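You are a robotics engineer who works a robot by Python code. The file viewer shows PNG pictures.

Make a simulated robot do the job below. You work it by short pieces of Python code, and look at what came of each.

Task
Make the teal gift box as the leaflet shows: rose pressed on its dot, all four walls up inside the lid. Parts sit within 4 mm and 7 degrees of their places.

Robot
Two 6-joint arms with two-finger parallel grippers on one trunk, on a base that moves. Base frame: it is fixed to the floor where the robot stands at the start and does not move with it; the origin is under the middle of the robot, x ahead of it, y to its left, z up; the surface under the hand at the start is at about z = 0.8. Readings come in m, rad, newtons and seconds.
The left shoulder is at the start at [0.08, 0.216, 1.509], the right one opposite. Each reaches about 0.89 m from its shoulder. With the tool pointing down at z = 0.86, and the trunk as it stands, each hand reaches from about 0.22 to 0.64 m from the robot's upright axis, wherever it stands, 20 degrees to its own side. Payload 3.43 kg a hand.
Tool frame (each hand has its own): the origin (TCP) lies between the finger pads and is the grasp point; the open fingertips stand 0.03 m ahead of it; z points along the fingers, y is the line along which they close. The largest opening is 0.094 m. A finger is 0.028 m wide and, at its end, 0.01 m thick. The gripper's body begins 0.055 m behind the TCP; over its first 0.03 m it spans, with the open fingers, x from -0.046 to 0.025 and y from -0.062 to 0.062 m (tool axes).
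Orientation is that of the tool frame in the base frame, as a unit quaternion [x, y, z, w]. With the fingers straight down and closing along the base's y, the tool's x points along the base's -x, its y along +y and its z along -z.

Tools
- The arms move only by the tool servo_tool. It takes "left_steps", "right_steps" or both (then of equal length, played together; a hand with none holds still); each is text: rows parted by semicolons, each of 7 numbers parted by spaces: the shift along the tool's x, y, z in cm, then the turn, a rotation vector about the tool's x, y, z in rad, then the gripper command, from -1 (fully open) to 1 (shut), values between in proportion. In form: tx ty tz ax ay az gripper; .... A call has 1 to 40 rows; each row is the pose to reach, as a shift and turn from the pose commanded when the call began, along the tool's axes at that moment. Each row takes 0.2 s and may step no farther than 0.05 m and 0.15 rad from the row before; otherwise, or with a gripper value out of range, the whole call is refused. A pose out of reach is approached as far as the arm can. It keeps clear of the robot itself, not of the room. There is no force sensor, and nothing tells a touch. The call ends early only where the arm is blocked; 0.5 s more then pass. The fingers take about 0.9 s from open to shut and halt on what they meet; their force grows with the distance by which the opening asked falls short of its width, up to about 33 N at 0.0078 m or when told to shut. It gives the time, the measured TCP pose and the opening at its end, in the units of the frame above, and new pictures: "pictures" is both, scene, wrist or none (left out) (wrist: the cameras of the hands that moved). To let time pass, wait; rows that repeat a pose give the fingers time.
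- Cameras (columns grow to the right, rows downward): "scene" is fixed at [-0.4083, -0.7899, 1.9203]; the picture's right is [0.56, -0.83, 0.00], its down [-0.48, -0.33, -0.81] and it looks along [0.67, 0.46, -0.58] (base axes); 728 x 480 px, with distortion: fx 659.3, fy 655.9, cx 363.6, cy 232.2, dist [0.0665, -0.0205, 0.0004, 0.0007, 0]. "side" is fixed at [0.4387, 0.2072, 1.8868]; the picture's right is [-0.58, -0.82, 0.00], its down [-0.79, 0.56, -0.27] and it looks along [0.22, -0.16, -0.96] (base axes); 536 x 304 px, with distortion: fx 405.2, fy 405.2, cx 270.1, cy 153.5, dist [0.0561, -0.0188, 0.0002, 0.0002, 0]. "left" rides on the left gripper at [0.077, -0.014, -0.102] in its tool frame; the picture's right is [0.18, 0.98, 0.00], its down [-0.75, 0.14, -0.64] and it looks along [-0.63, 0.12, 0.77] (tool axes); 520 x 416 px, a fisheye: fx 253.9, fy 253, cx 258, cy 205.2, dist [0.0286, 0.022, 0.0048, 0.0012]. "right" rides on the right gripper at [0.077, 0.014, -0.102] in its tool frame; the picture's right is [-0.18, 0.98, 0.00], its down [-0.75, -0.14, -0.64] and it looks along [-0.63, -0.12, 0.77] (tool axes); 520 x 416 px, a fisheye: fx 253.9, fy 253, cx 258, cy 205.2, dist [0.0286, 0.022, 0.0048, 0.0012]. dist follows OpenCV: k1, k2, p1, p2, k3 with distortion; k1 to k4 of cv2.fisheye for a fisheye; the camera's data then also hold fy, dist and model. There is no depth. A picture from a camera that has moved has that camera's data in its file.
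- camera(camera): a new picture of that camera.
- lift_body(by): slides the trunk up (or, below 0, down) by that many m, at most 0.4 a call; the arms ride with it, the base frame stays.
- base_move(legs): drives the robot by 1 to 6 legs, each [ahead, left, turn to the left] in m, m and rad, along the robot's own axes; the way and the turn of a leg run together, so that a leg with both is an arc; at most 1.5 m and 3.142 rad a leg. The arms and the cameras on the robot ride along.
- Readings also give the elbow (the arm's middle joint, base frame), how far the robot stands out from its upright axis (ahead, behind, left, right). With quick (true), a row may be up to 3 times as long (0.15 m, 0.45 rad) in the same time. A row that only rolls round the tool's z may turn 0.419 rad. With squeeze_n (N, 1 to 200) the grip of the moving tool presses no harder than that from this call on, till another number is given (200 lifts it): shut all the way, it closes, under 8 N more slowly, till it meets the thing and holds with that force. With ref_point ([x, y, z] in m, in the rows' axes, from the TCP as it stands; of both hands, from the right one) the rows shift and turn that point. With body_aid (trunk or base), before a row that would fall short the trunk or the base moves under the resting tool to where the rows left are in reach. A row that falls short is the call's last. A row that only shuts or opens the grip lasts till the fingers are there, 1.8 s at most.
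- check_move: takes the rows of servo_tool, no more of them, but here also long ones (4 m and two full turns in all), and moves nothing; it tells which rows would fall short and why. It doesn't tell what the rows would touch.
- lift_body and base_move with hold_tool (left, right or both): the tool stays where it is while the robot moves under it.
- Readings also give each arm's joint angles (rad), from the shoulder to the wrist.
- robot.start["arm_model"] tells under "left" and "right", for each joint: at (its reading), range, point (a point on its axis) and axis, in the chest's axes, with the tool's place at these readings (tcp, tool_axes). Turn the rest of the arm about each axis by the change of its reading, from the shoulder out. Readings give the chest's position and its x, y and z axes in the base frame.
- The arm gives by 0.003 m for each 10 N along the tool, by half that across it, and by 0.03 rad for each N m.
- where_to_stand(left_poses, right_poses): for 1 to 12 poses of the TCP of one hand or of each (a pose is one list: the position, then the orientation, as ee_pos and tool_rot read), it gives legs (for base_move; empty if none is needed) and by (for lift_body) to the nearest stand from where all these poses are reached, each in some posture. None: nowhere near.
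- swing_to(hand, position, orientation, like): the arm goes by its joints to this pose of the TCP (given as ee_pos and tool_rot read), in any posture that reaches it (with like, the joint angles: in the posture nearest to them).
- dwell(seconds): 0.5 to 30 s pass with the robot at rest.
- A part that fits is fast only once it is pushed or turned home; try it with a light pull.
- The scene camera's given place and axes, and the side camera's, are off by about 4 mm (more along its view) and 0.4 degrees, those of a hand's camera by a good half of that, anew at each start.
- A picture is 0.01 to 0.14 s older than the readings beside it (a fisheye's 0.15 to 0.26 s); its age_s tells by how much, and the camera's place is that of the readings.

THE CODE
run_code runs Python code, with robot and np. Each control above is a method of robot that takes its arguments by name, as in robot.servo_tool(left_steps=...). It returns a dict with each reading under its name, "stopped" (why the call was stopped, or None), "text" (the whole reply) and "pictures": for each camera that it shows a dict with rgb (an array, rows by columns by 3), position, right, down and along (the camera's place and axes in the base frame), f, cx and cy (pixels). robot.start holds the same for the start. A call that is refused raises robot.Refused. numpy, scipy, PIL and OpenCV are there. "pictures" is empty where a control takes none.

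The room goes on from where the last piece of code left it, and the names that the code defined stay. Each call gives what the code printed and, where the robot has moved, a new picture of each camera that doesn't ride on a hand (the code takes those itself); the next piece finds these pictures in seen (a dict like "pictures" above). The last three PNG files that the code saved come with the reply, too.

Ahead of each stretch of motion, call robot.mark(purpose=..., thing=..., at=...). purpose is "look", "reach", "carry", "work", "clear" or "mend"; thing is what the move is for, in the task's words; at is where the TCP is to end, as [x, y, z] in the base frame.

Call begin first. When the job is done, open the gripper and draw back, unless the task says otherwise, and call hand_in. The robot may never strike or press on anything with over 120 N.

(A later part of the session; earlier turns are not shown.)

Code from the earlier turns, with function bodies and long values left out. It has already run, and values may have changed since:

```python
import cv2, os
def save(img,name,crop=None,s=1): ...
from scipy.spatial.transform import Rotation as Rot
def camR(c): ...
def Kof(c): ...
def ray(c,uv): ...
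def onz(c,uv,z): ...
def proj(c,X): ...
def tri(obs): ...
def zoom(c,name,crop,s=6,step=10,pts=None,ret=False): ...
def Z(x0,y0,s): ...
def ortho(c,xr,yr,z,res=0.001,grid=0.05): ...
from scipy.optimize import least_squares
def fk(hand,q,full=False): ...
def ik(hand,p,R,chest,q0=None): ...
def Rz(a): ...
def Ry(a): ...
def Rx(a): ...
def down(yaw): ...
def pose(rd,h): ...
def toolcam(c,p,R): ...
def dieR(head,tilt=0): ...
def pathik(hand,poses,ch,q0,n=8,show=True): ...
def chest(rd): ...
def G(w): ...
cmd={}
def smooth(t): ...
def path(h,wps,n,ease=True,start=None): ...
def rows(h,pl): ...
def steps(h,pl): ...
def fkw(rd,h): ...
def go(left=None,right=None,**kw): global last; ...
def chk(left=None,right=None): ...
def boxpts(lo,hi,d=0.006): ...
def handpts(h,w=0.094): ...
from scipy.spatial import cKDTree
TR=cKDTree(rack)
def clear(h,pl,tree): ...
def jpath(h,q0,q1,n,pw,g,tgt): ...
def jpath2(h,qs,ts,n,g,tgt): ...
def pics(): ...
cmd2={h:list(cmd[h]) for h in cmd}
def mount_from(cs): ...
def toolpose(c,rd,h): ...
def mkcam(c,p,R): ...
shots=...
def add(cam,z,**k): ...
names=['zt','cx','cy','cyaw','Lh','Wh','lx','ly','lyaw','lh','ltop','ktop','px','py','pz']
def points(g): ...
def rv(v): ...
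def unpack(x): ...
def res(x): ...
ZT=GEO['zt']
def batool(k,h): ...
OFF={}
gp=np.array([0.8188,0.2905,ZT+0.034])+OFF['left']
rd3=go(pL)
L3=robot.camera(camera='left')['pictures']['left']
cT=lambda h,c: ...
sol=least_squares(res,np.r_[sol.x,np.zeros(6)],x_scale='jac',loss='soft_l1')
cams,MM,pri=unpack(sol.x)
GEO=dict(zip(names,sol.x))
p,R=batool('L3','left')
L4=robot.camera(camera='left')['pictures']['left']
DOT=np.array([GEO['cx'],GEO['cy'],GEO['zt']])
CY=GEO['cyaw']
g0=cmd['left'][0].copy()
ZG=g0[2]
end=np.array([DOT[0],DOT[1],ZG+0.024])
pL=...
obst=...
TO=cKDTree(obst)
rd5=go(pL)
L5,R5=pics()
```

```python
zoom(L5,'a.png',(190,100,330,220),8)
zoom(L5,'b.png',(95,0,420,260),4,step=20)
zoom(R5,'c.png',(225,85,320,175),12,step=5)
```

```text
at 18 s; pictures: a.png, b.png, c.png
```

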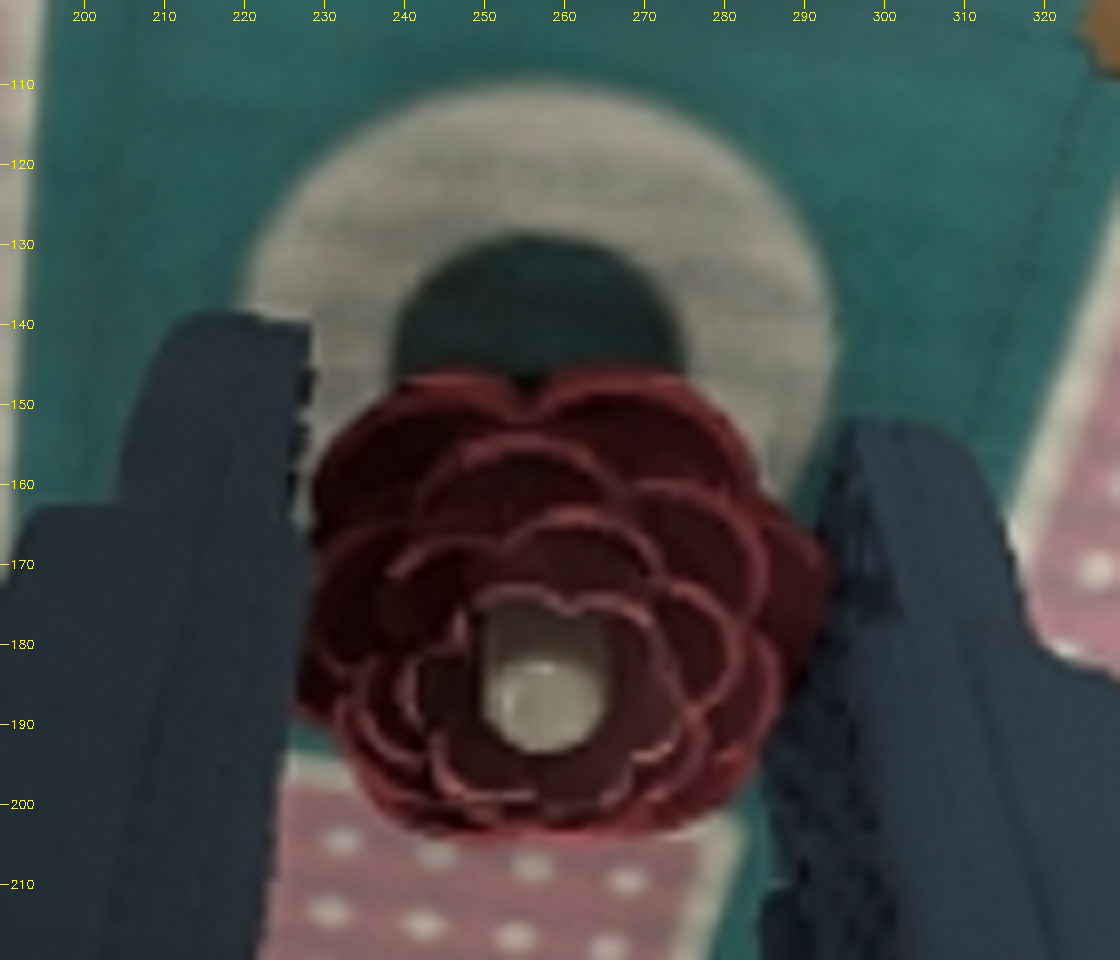

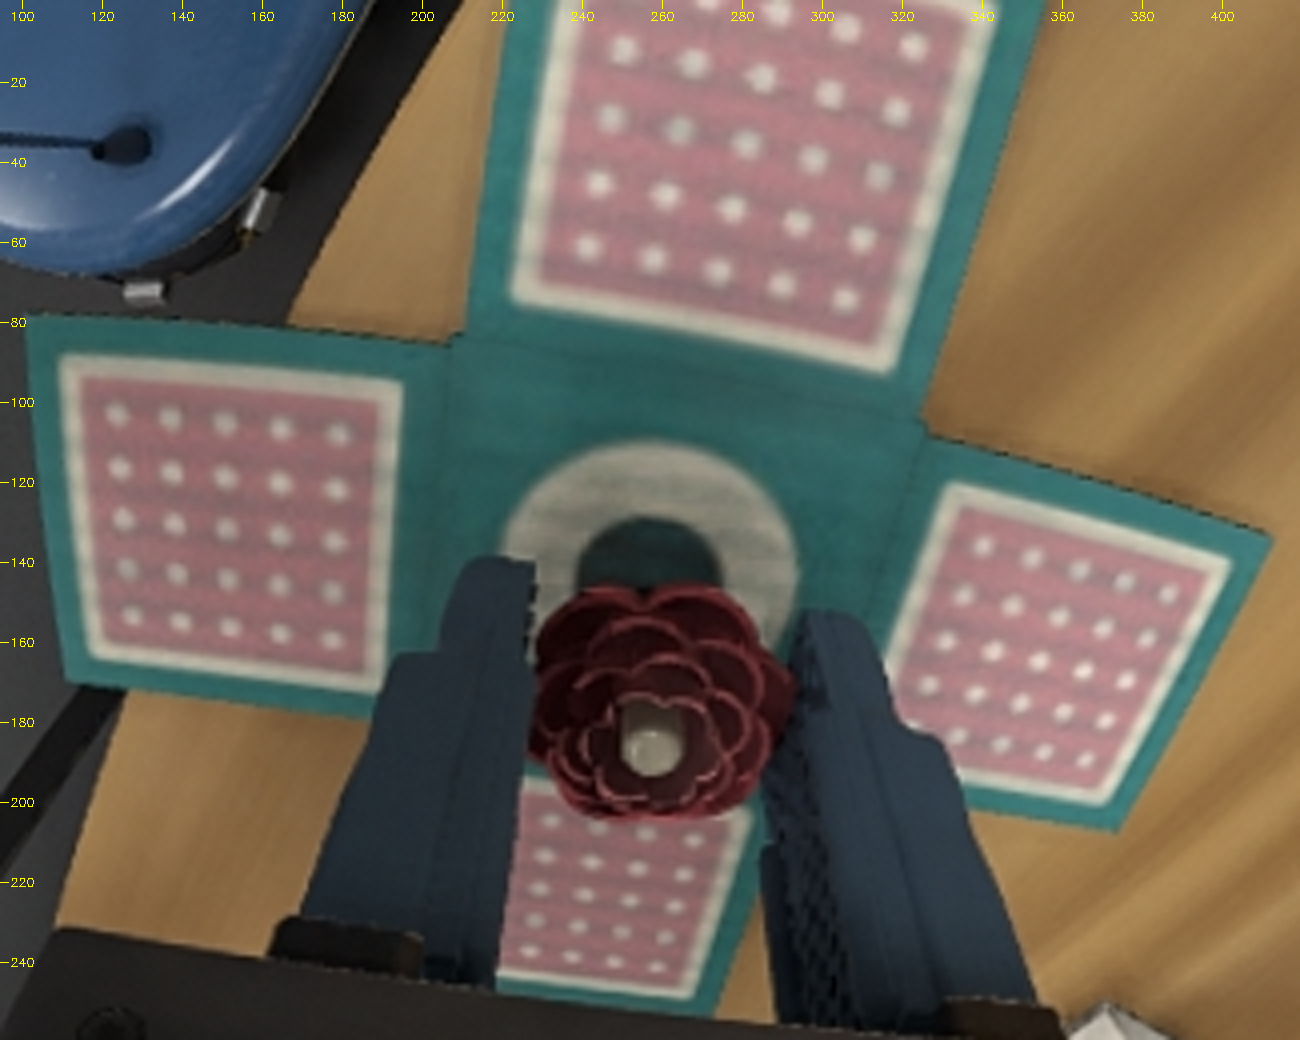

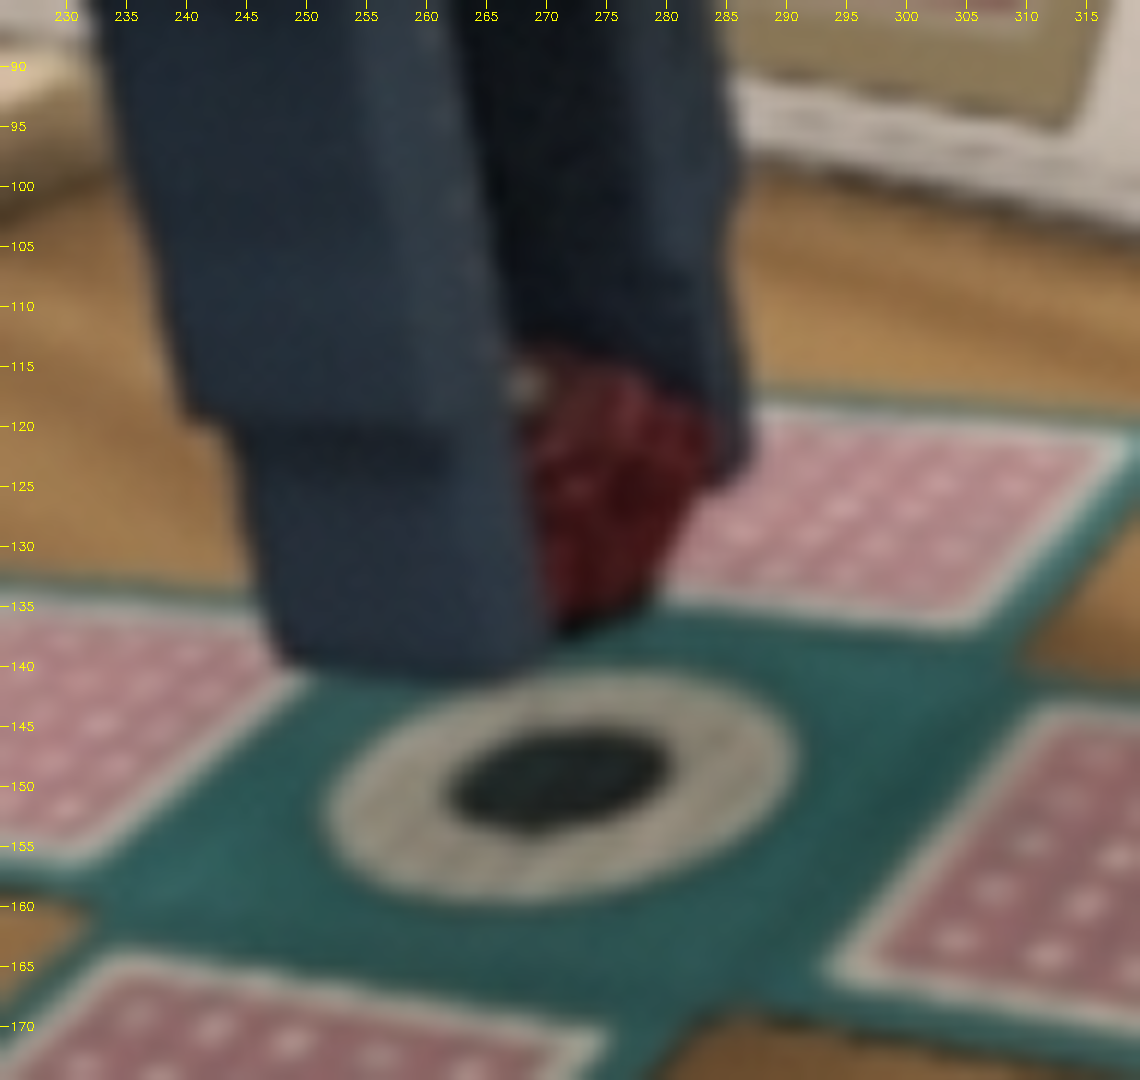

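```python
shots['L5']=(L5,'left',toolpose(L5,rd5,'left'))
add('L5',Z(95,0,4),o_2m=(25,314),o_2p=(66,683),o_0p=(1272,538),o_0m=(1117,833))
sol=least_squares(res,np.r_[sol.x,np.zeros(6)],x_scale='jac',loss='soft_l1'); cams,MM,pri=unpack(sol.x); GEO=dict(zip(names,sol.x)); print({k:round(float(v),4) for k,v in GEO.items()})
print(np.round(pri.reshape(-1,6),1))
p5,Rt5=batool('L5','left'); print(p5,Rot.from_matrix(Rt5@cmd['left'][1].T).as_rotvec())
def ortho2(c,O,Rr,hw,res=0.0002,grid=0.01,hh=None):
    """plane through O, picture up = Rr[:,0], left = Rr[:,1]"""
    hh=hh or hw
    a=np.arange(hh,-hh,-res); b=np.arange(hw,-hw,-res); A,B=np.meshgrid(a,b,indexing='ij')
    X=np.array(O)+A.reshape(-1,1)*Rr[:,0]+B.reshape(-1,1)*Rr[:,1]
    uv=proj(c,X).astype(np.float32).reshape(*A.shape,2)
    img=cv2.remap(c['rgb'],uv[...,0],uv[...,1],cv2.INTER_CUBIC).copy(); ov=img.copy()
    if grid:
        for k in range(-int(max(hw,hh)/grid),int(max(hw,hh)/grid)+1):
            Y=int(round((hh-k*grid)/res)); X_=int(round((hw-k*grid)/res))
            cv2.line(ov,(0,Y),(img.shape[1],Y),(255,255,0),1); cv2.line(ov,(X_,0),(X_,img.shape[0]),(255,255,0),1)
            cv2.putText(img,'%d'%round(k*grid*1000),(2,Y-2),0,0.4,(255,255,0),1); cv2.putText(img,'%d'%round(k*grid*1000),(X_+2,12),0,0.4,(255,255,0),1)
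    return cv2.addWeighted(img,0.75,ov,0.25,0)
DOT=np.array([GEO['cx'],GEO['cy'],GEO['zt']+0.001]); CY=GEO['cyaw']
save(ortho2(cams['L5'],DOT,Rz(CY),0.12,0.0002),'a.png')
c=cT('left',L5); dd=ray(c,Z(190,100,8)(545,706))[0]; pe=c['position']+dd*(0.0091-c['position'][2])/dd[2]; print('pearl in tool',pe)
print('rose foot in world',p5+Rt5@[pe[0],pe[1],0.0323],'dot',DOT)
```

```text
{'zt': 0.8008, 'cx': 0.6539, 'cy': -0.1424, 'cyaw': 13.3761, 'Lh': 0.1099, 'Wh': 0.0362, 'lx': 0.7694, 'ly': 0.1532, 'lyaw': -0.8719, 'lh': 0.0417, 'ltop': 0.0221, 'ktop': 0.0399, 'px': 0.8197, 'py': 0.2902, 'pz': 0.0236}
[[ 0.4  0.6  0.1  1.5 -0.1 -1.8]
 [ 0.4  0.1  0.5  0.1 -0.7  0.1]
 [-0.1  0.1  0.7 -0.9  1.5  0. ]
 [-0.5 -0.2 -0.   0.  -1.   0.3]
 [-0.2  0.2 -0.1  0.2  0.1 -0.3]
 [ 0.1  0.  -0.3  0.1  0.1  0.2]
 [ 0.7  0.3  0.4  0.1 -0.4 -0. ]
 [-0.4 -0.2 -0.3 -0.3  0.2 -0. ]
 [ 0.   0.1  0.1  0.1  0.1 -0.2]
 [-0.6  0.2 -0.4  0.   0.  -0. ]
 [ 0.3 -0.8  0.6  0.1 -0.1  0. ]]
[ 0.6534 -0.1431  0.8575] [ 0.0055 -0.0062  0.0016]
pearl in tool [-0.0009  0.001   0.0091]
rose foot in world [ 0.6547 -0.1436  0.8252] dot [ 0.6539 -0.1424  0.8018]
at 18 s; pictures: a.png
```

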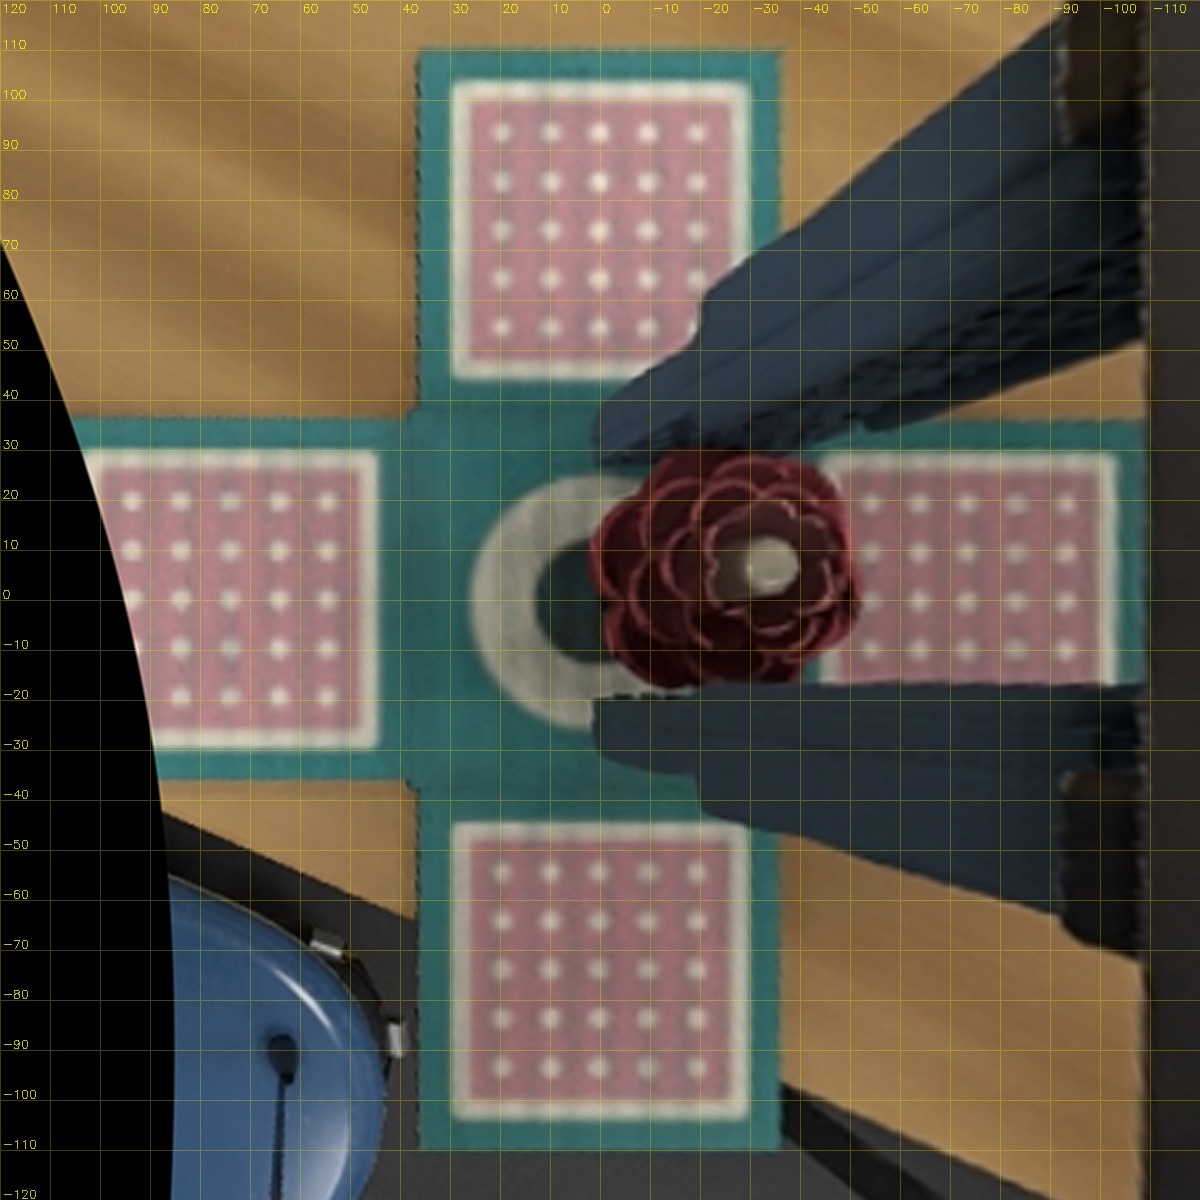

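```python
RCL=rv(-np.array([0.0052,-0.005,0.0]))   # levels the left tool
Rp=RCL@down(CY-90)
foot=p5+Rt5@[pe[0],pe[1],0.0323]
foot2=p5+RCL@Rt5@[pe[0],pe[1],0.0323]
touch=cmd['left'][0]+(DOT-foot2); print(touch)
pL=[(touch+[0,0,z],Rp,1.0) for z in (0.017,0.010,0.005,0.002,0.0,-0.002,-0.004,-0.004,-0.004)]
robot.mark(purpose='work',thing='rose pressed on its dot',at=list(touch))
rd6=go(pL)
L6,R6=pics()
zoom(L6,'a.png',(150,80,370,250),5); zoom(R6,'b.png',(190,85,350,215),7)
```

```text
[ 0.6531 -0.1414  0.8344]
t 20.1 stopped None
left cmd [ 0.6531 -0.1414  0.8304] read [ 0.653  -0.1416  0.8371] rot err [ 0.0024 -0.0053  0.0019] w 0.0368
at 20 s; pictures: scene, side, a.png, b.png
```

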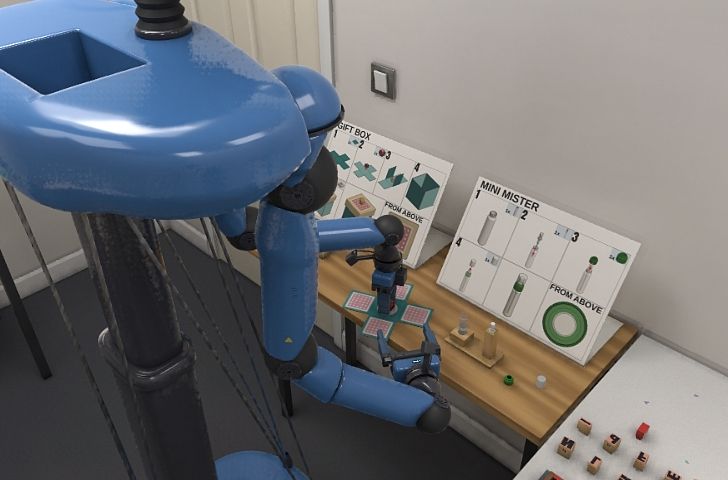

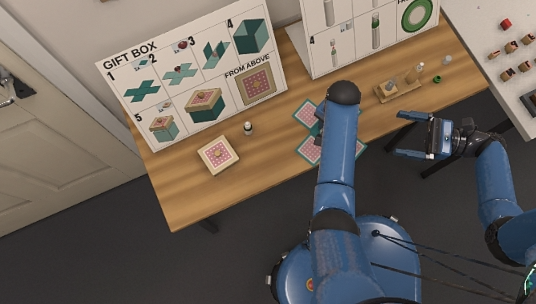

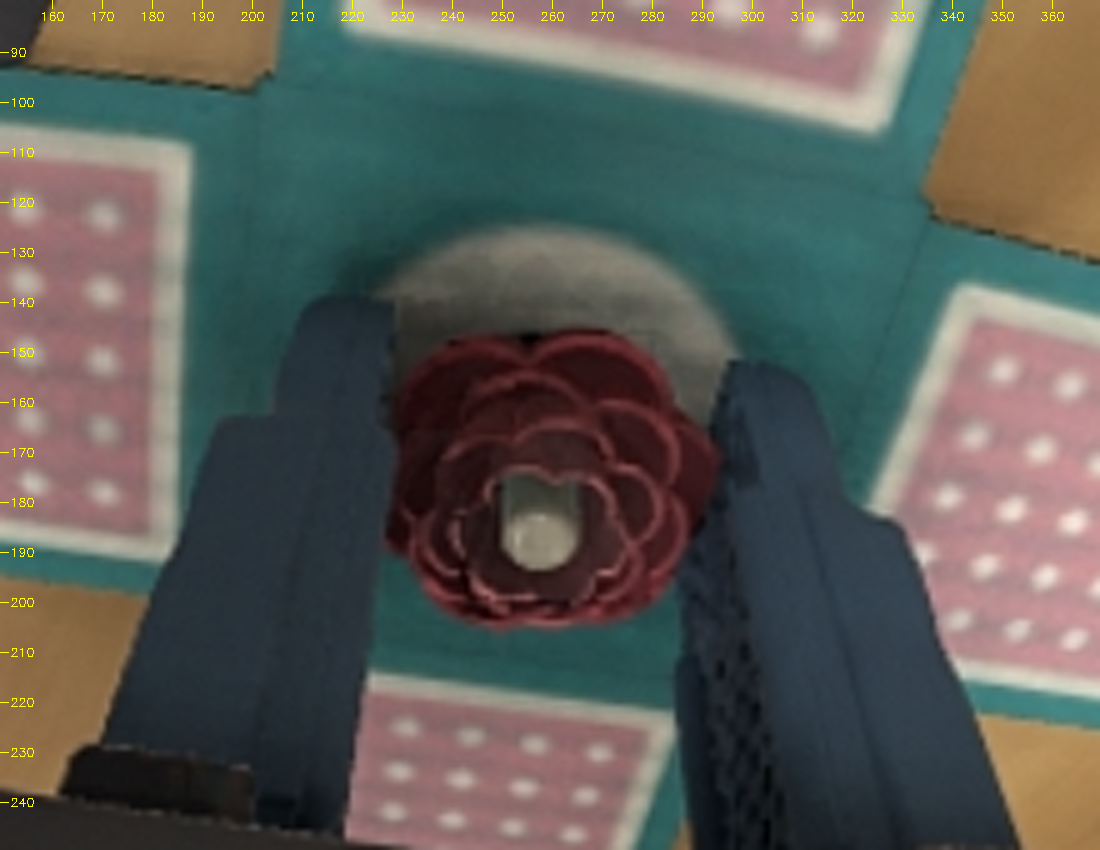

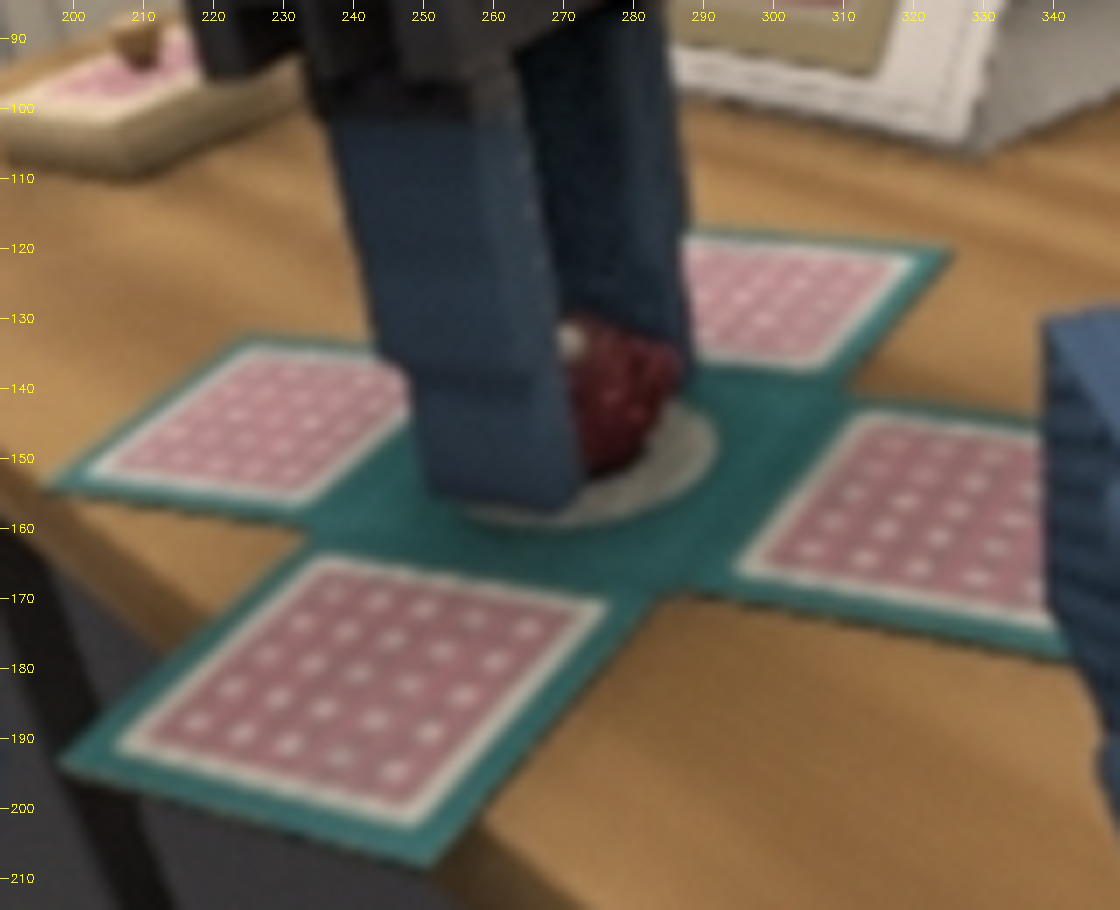

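```python
robot.mark(purpose='work',thing='rose: light pull',at=list(touch+[0,0,0.017]))
pL=[(touch+[0,0,z],Rp,1.0) for z in (0.0,0.004,0.009,0.014,0.017)]
rd7=go(pL)
L7,R7=pics()
save(L7['rgb'],'l.png',s=2); zoom(R7,'b.png',(180,70,350,215),7)
```

```text
t 21.4 stopped None
left cmd [ 0.6531 -0.1414  0.8514] read [ 0.6522 -0.141   0.851 ] rot err [ 0.0024 -0.0053  0.0004] w 0.0368
at 21 s; pictures: scene, side, l.png, b.png
```

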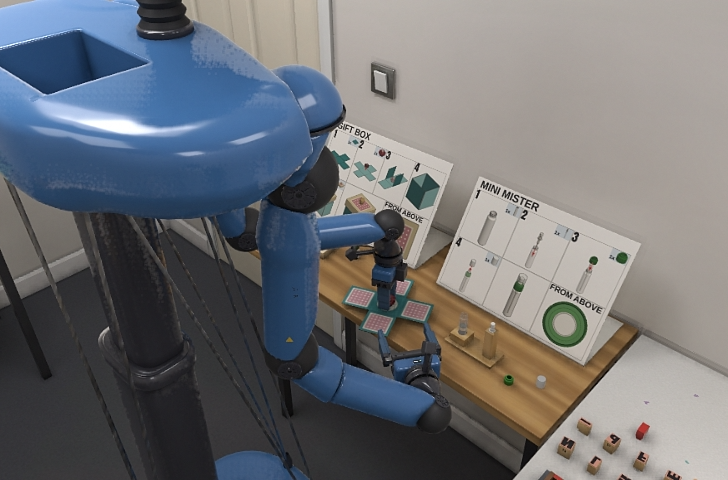

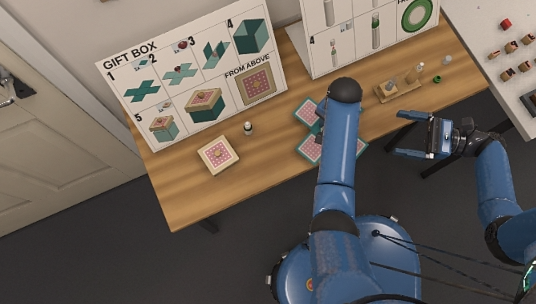

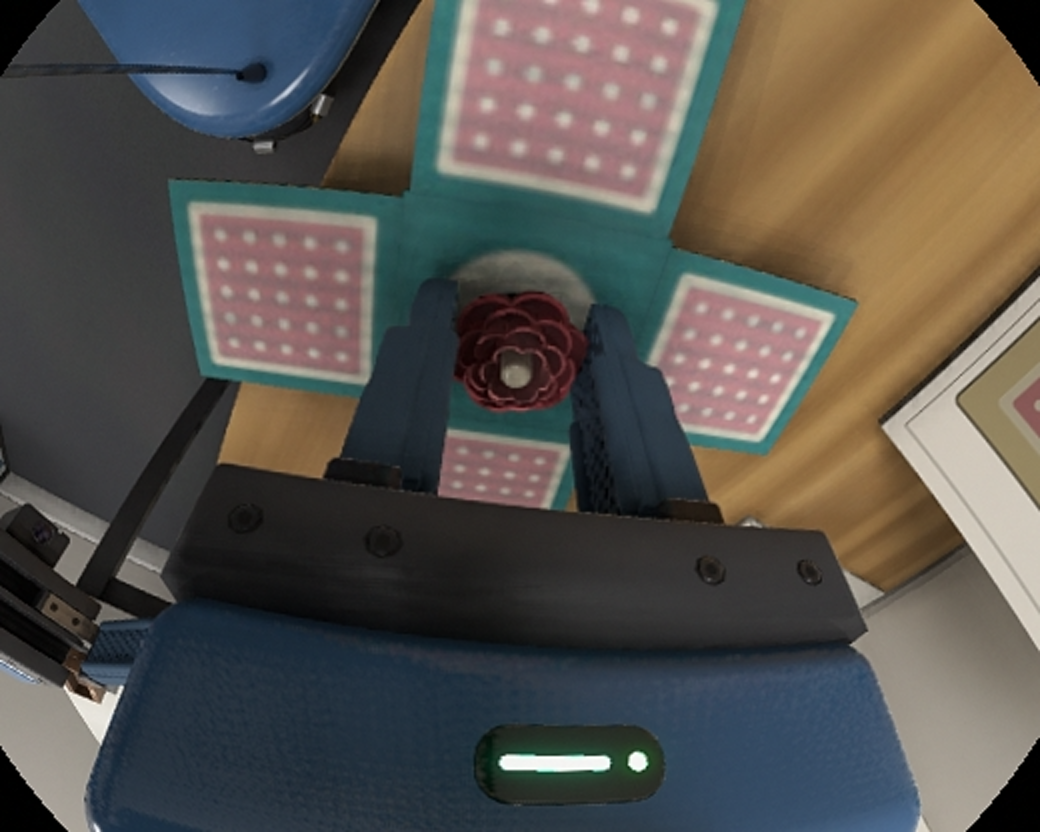

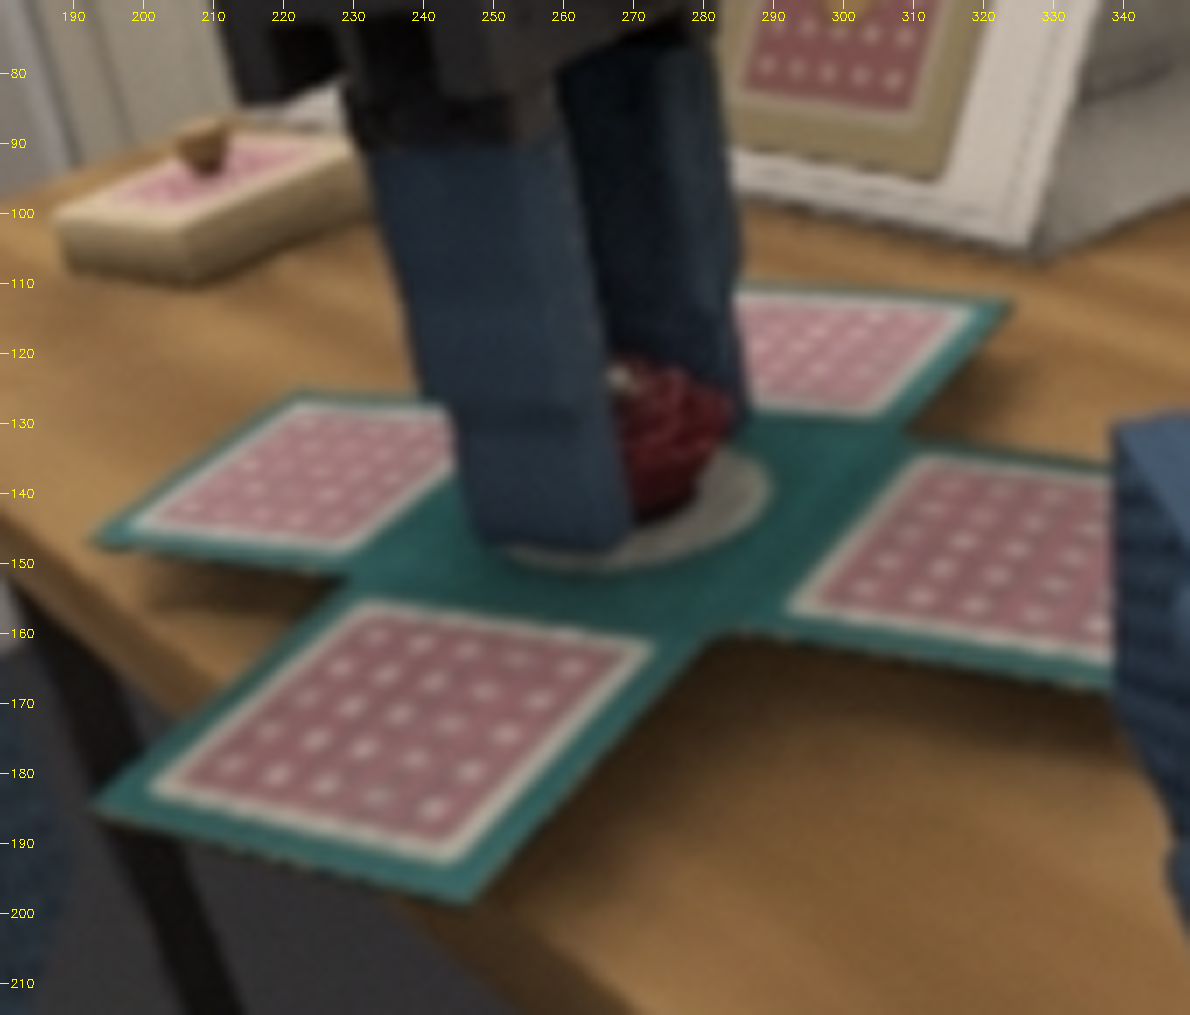

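```python
HG=0.038
def wallpts(k,ang,uv):
    """uv: (distance from hinge, sideways) on wall k's inner face -> blank frame"""
    uv=np.array(uv,float).reshape(-1,2); a=np.radians(ang)
    return np.c_[HG+uv[:,0]*np.cos(a),uv[:,1],uv[:,0]*np.sin(a)]@Rz(90*k).T
DG=np.array([(0.036+i*0.00975,j*0.00975) for i in range(-2,3) for j in range(-2,3)])
def finddots(c,X,rad=None,maxd=2.5):
    g=cv2.GaussianBlur(c['rgb'][...,1].astype(np.float32),(0,0),0.8); uv=proj(c,X); out=[]
    D=np.linalg.norm(uv[:,None]-uv[None],axis=2)+np.eye(len(uv))*1e3
    for (u,v),sp in zip(uv,D.min(1)):
        r_=max(2,int(0.42*sp)); x,y=int(round(u)),int(round(v))
        if x-2*r_<0 or y-2*r_<0 or x+2*r_>=g.shape[1] or y+2*r_>=g.shape[0]: out.append((np.nan,np.nan)); continue
        w=g[y-r_:y+r_+1,x-r_:x+r_+1]; iy,ix=np.unravel_index(w.argmax(),w.shape)
        if iy in (0,2*r_) or ix in (0,2*r_): out.append((np.nan,np.nan)); continue
        x+=ix-r_; y+=iy-r_; w=g[y-r_:y+r_+1,x-r_:x+r_+1]; col=np.median(c['rgb'][y-r_:y+r_+1,x-r_:x+r_+1].reshape(-1,3),0)
        if w.max()-np.median(w)<8 or col[0]<col[2]+8 or col[0]<70: out.append((np.nan,np.nan)); continue
        ww=np.clip(w-(0.5*(w.max()+np.median(w))),0,None); yy,xx=np.mgrid[-r_:r_+1,-r_:r_+1]
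        out.append((x+(ww*xx).sum()/ww.sum(),y+(ww*yy).sum()/ww.sum()))
    return np.array(out)
def fitblank(c,p0,R0_,angs=(0,0,0,0),walls=(0,1,2,3),freeang=False,it=3,show=None):
    x=np.r_[np.zeros(6),angs]
    def X(x): return np.vstack([wallpts(k,x[6+k],DG) for k in walls])@(rv(x[3:6])@R0_).T+p0+x[:3]
    for i in range(it):
        uv=finddots(c,X(x)); ok=~np.isnan(uv[:,0])
        f=lambda x: np.r_[(proj(c,X(x))[ok]-uv[ok]).ravel()/0.3,(x[6:]-angs)/(10 if freeang else 0.2)]
        s=least_squares(f,x,x_scale='jac',loss='cauchy'); x=s.x
    e=np.linalg.norm(proj(c,X(x))[ok]-uv[ok],axis=1)
    print('dots',ok.sum(),'median err',np.median(e).round(2),'angles',x[6:].round(1))
    if show: zoom(c,show[0],show[1],show[2],pts=proj(c,X(x)))
    return p0+x[:3],rv(x[3:6])@R0_,x[6:]
# blank in left tool frame; blank x = tool y
Rb0=down(CY-90).T@Rz(CY)
pb,Rb,_=fitblank(cT('left',L7),np.array([-0.0009,0.001,0.0325]),Rb0,show=('a.png',(70,0,440,260),3))
print('blank in left tool',pb,np.degrees(Rot.from_matrix(Rb0.T@Rb).as_rotvec()))
fitblank(cT('left',L7),pb,Rb,freeang=True)
def handcam(c,rd,h):
    p,R=toolpose(c,rd,h); return mkcam(c,p+R@MM[h][0],R@MM[h][1])
pl,Rl=toolpose(L7,rd7,'left'); print('blank world by left',pl+Rl@pb,np.degrees(Rot.from_matrix(Rl@Rb).as_rotvec()))
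pw,Rw,_=fitblank(handcam(R7,rd7,'right'),pl+Rl@pb,Rl@Rb,walls=(2,3,1,0),show=('b.png',(180,90,350,215),6)); print('by right',pw,np.degrees(Rot.from_matrix(Rw).as_rotvec()))
```

```text
dots 80 median err 0.19 angles [ 0.   0.   0.  -0.1]
blank in left tool [-0.0012  0.0011  0.0338] [ 0.2562  0.1046 -0.2222]
dots 80 median err 0.18 angles [ 0.   1.   0.1 -0.7]
blank world by left [ 0.6539 -0.1422  0.817 ] [ 0.1304  0.173  13.2061]
dots 38 median err 0.2 angles [-0.   0.1  0.   0.1]
by right [ 0.653  -0.1422  0.8163] [ 0.8748 -0.4509 13.2948]
at 21 s; pictures: a.png, b.png
```

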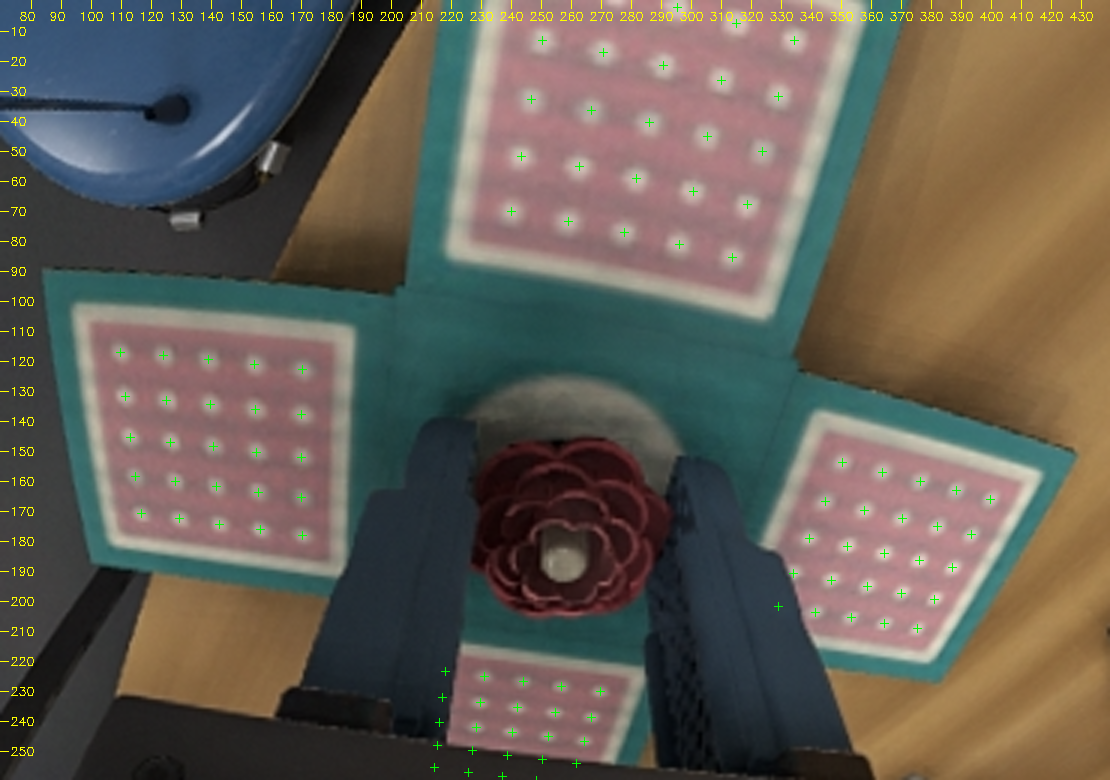

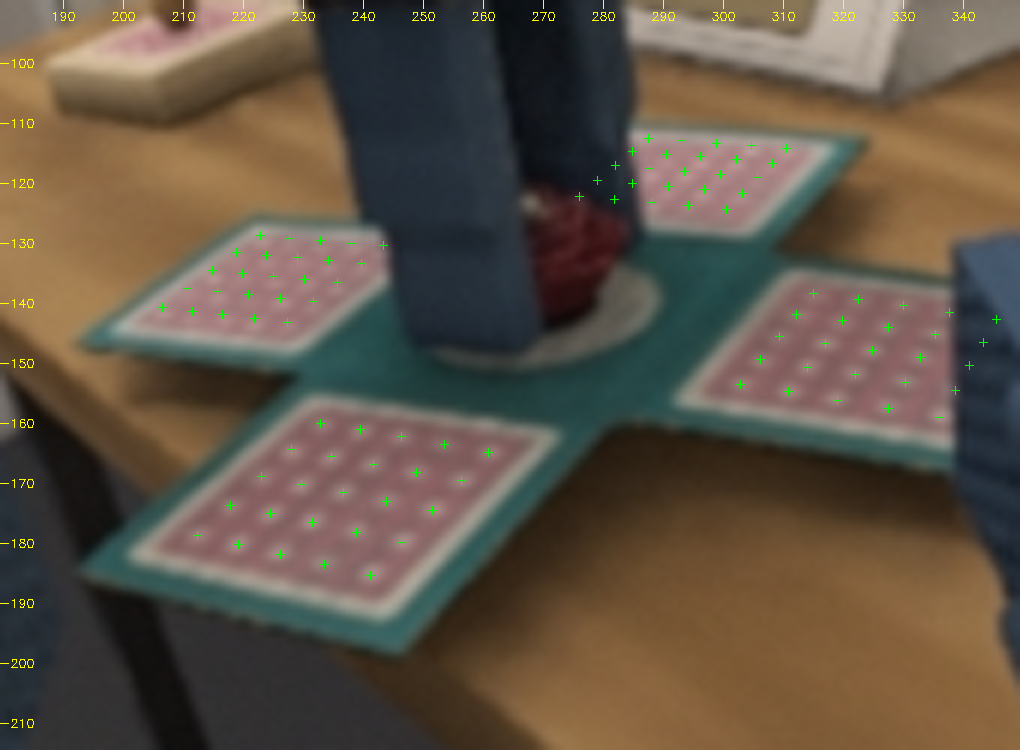

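```python
BX=np.array([0.654,-0.142]); ZF=0.8018    # floor top when on the table
OFFL=cmd['left'][0]-(pl+np.array([0,0,0])); print('left cmd - true',OFFL)
OFFL=np.array([0.0002,0.0003,0.0003])
pr,Rr=toolpose(R7,rd7,'right'); print('right cmd - true',cmd['right'][0]-pr,Rot.from_matrix(cmd['right'][1]@Rr.T).as_rotvec())
OFFR=np.array([0.001,0.0015,0.0007]); RCR=rv([0.0028,0.0028,0.003])
RCL2=rv(-np.array([0.0024,-0.0053,0.001]))
def holdpose(z,yaw,xy=None):
    """left command that puts the blank's floor centre at height z with this yaw"""
    xy=BX if xy is None else xy
    Rt=Rz(yaw)@Rb.T
    return np.r_[xy,z]-Rt@pb+OFFL, RCL2@Rt
def diepose(utip,z,v=0,tilt=0,head=45,xy=None):
    xy=BX if xy is None else xy
    R=dieR(head,tilt); tip=np.r_[xy,z]+Rz(head)@[utip,v,0]
    return tip-0.03*R[:,2]+OFFR, RCR@R
def blankpts(angs=(0,0,0,0)):
    g=np.array([(a,b) for a in np.linspace(0,0.072,19) for b in np.linspace(-.036,.036,19)])
    fl=np.array([(a,b,0) for a in np.linspace(-.038,.038,15) for b in np.linspace(-.038,.038,15)])
    return np.vstack([wallpts(k,angs[k],g) for k in range(4)]+[fl])
def clear2(pL,pR,angs=(0,0,0,0)):
    HL=handpts('left',0.037); B=blankpts(angs)@Rb.T+pb; o=[]
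    for (p,R,_),(p2,R2,g) in zip(pL,pR):
        t=cKDTree(handpts('right',0.047*(1-g))@R2.T+p2)
        o.append((t.query(B@R.T+p)[0].min(),t.query(HL@R.T+p)[0].min()))
    return np.array(o).T
ZD=0.857
N=14
pL=path('left',[(0.6,*holdpose(0.880,43),1),(0.7,*holdpose(0.881,45),1),(1,*holdpose(0.881,45),1)],N)
pR=path('right',[(0.5,*diepose(-0.125,ZD+0.001),-1),(1,*diepose(-0.036,ZD),-1)],N)
print(clear2(pL,pR)); print(clear('right',pR,TR)); print('lowest',min((handpts('right')@R.T+p)[:,2].min() for p,R,_ in pR)); chk(pL,pR)
print(clear('right',[diepose(u,ZD)+(-1,) for u in (-0.03,0,0.02)],TR))
```

```text
left cmd - true [ 0.0005 -0.0002  0.0006]
right cmd - true [0.001  0.0014 0.0002] [0.0026 0.0021 0.0021]
[[0.0679 0.0602 0.0529 0.0468 0.0395 0.0299 0.019  0.0109 0.0136 0.0144 0.0145 0.0146 0.0126 0.0093]
 [0.0949 0.0957 0.0978 0.1012 0.1051 0.1083 0.0999 0.0896 0.0775 0.0649 0.0532 0.0437 0.0376 0.0352]]
[0.068  0.065  0.0609 0.0568 0.0534 0.0488 0.0465 0.046  0.0423 0.0325 0.0266 0.0263 0.0265 0.0265]
lowest 0.8114541711109374
L step (np.float64(0.010197948321808719), 0.07705472918197169)
R step (np.float64(0.014607235478978523), 0.000883503537318703)
every row is in reach
[0.0265 0.0273 0.0377]
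at 21 s; pictures: scene, side
```

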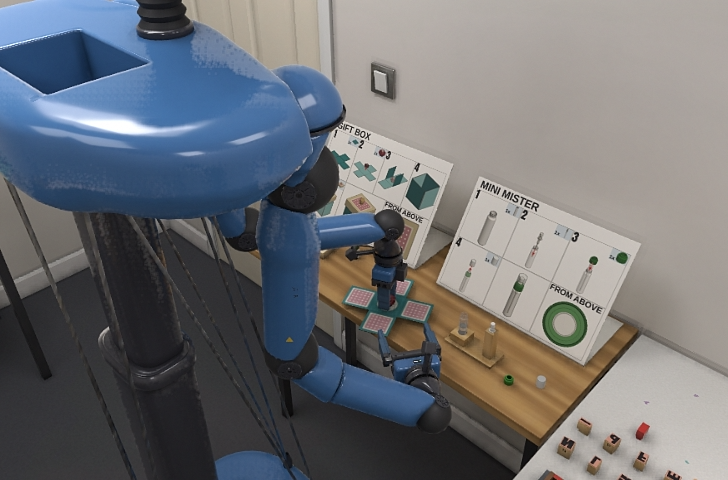

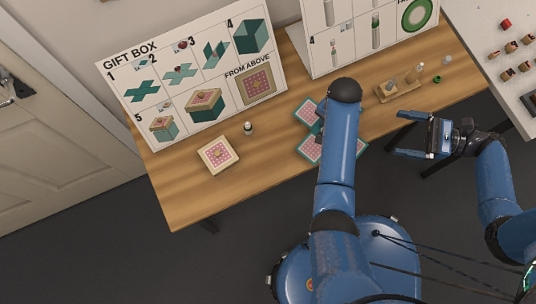

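```python
pR=path('right',[(0.5,*diepose(-0.125,ZD+0.001),-1),(1,*diepose(-0.032,ZD),-1)],N)
robot.mark(purpose='carry',thing='blank over the right fingers, to fold the first two walls',at=list(pL[-1][0]))
rd8=go(pL,pR)
L8,R8=pics()
save(L8['rgb'],'l.png',s=2); save(R8['rgb'],'r.png',s=2)
```

```text
t 24.7 stopped None
left cmd [ 0.6525 -0.1416  0.9151] read [ 0.6522 -0.1423  0.9149] rot err [ 0.0046 -0.0053 -0.0015] w 0.0368
right cmd [ 0.6112 -0.1843  0.8577] read [ 0.6118 -0.1856  0.8579] rot err [-0.0002 -0.0017  0.0073] w 0.0941
at 25 s; pictures: scene, side, l.png, r.png
```

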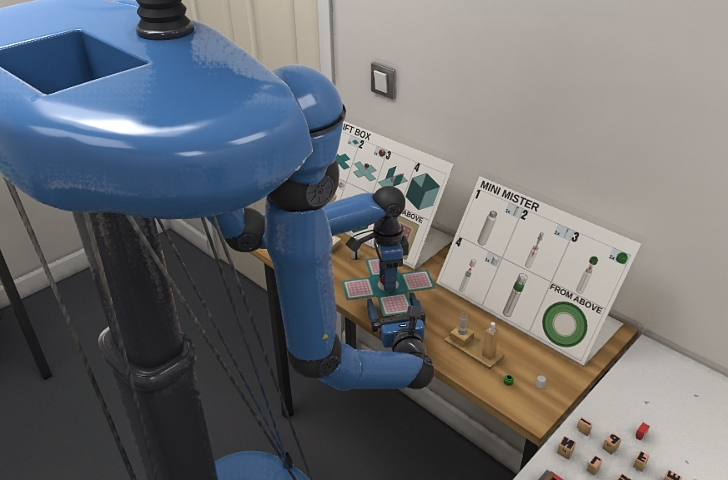

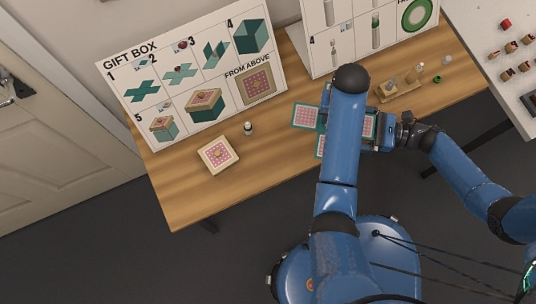

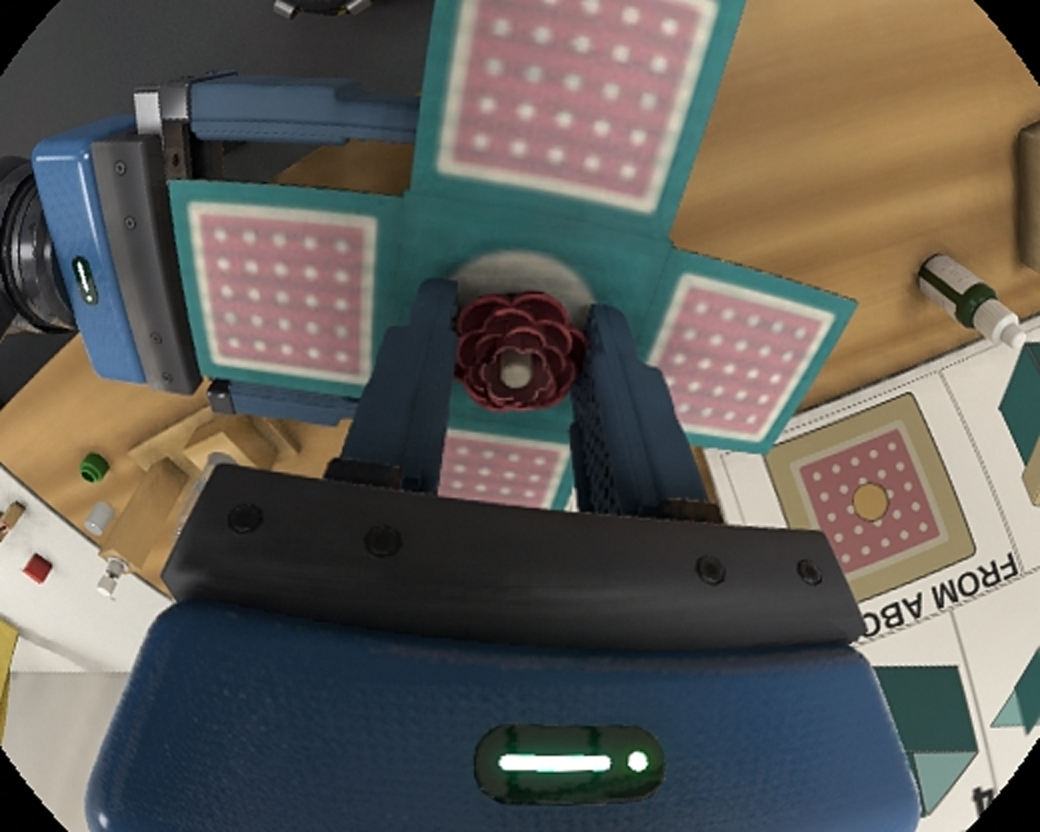

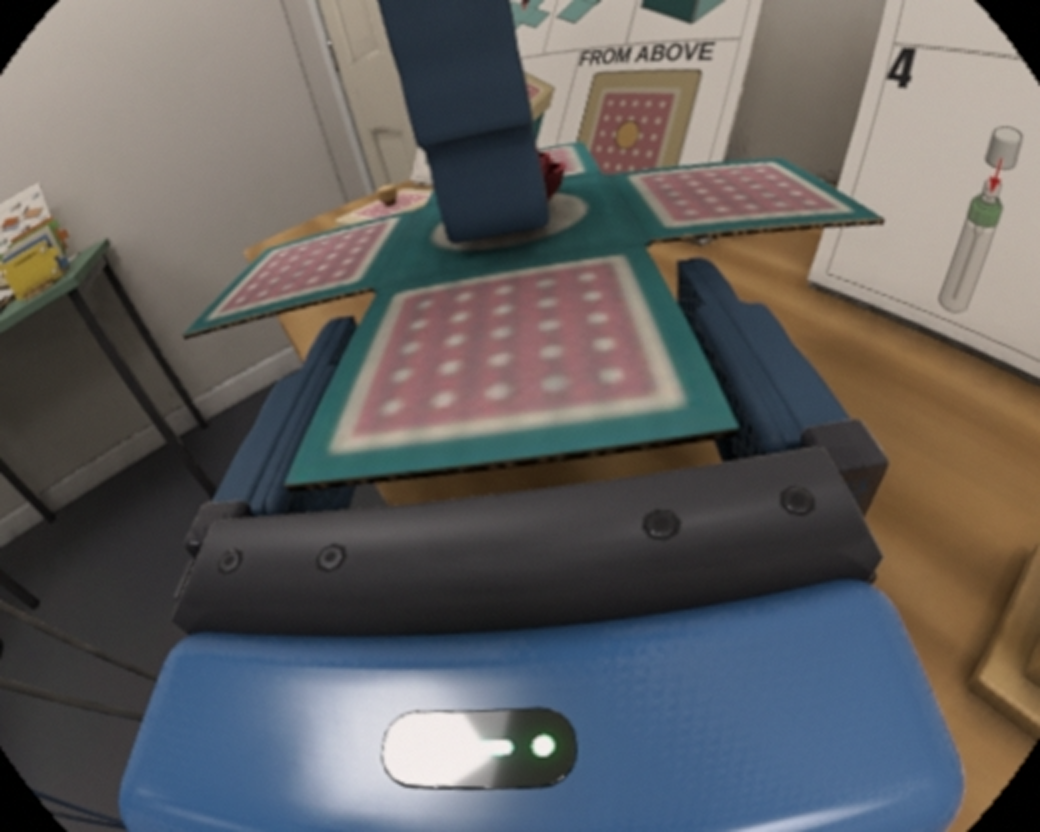

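```python
pl,Rl=toolpose(L8,rd8,'left'); pr,Rr=toolpose(R8,rd8,'right')
pw,Rw=pl+Rl@pb,Rl@Rb
p0,R0_=Rr.T@(pw-pr),Rr.T@Rw
print('by kinematics, blank in right tool',p0, np.degrees(Rot.from_matrix(dieR(0).T.T@R0_).as_rotvec()))
p1,R1_,_=fitblank(cT('right',R8),p0,R0_,walls=(2,3,1))
print('by right cam',p1,np.degrees(Rot.from_matrix(dieR(0)@R1_).as_rotvec()))
# overlay finger edges
FP=np.array([(x,sy*y,z) for sy in(-1,1) for z in (0.03,0.02,0.01,0,-0.01,-0.02,-0.03,-0.04,-0.05) for x,y in ((0.014,0.047),(-0.014,0.047),(0.014,0.057 if z>0.005 else 0.062))]+[(0.025,y,-0.055) for y in np.linspace(-.05,.05,11)])
zoom(R8,'a.png',(80,110,450,290),3,pts=proj(cT('right',R8),FP),step=20)
# right hand seen from the left camera, placed by the blank fit
Xl=((FP-p1)@R1_)@Rb.T+pb
zoom(L8,'b.png',(30,20,250,230),5,pts=proj(cT('left',L8),Xl))
```

```text
by kinematics, blank in right tool [ 0.0227 -0.0003  0.0609] [-0.0697  0.0969 -0.6639]
dots 61 median err 0.26 angles [-0.   0.2  0.1  0.1]
by right cam [0.0239 0.0014 0.0602] [-0.2101  0.0498 -0.4864]
at 25 s; pictures: a.png, b.png
```

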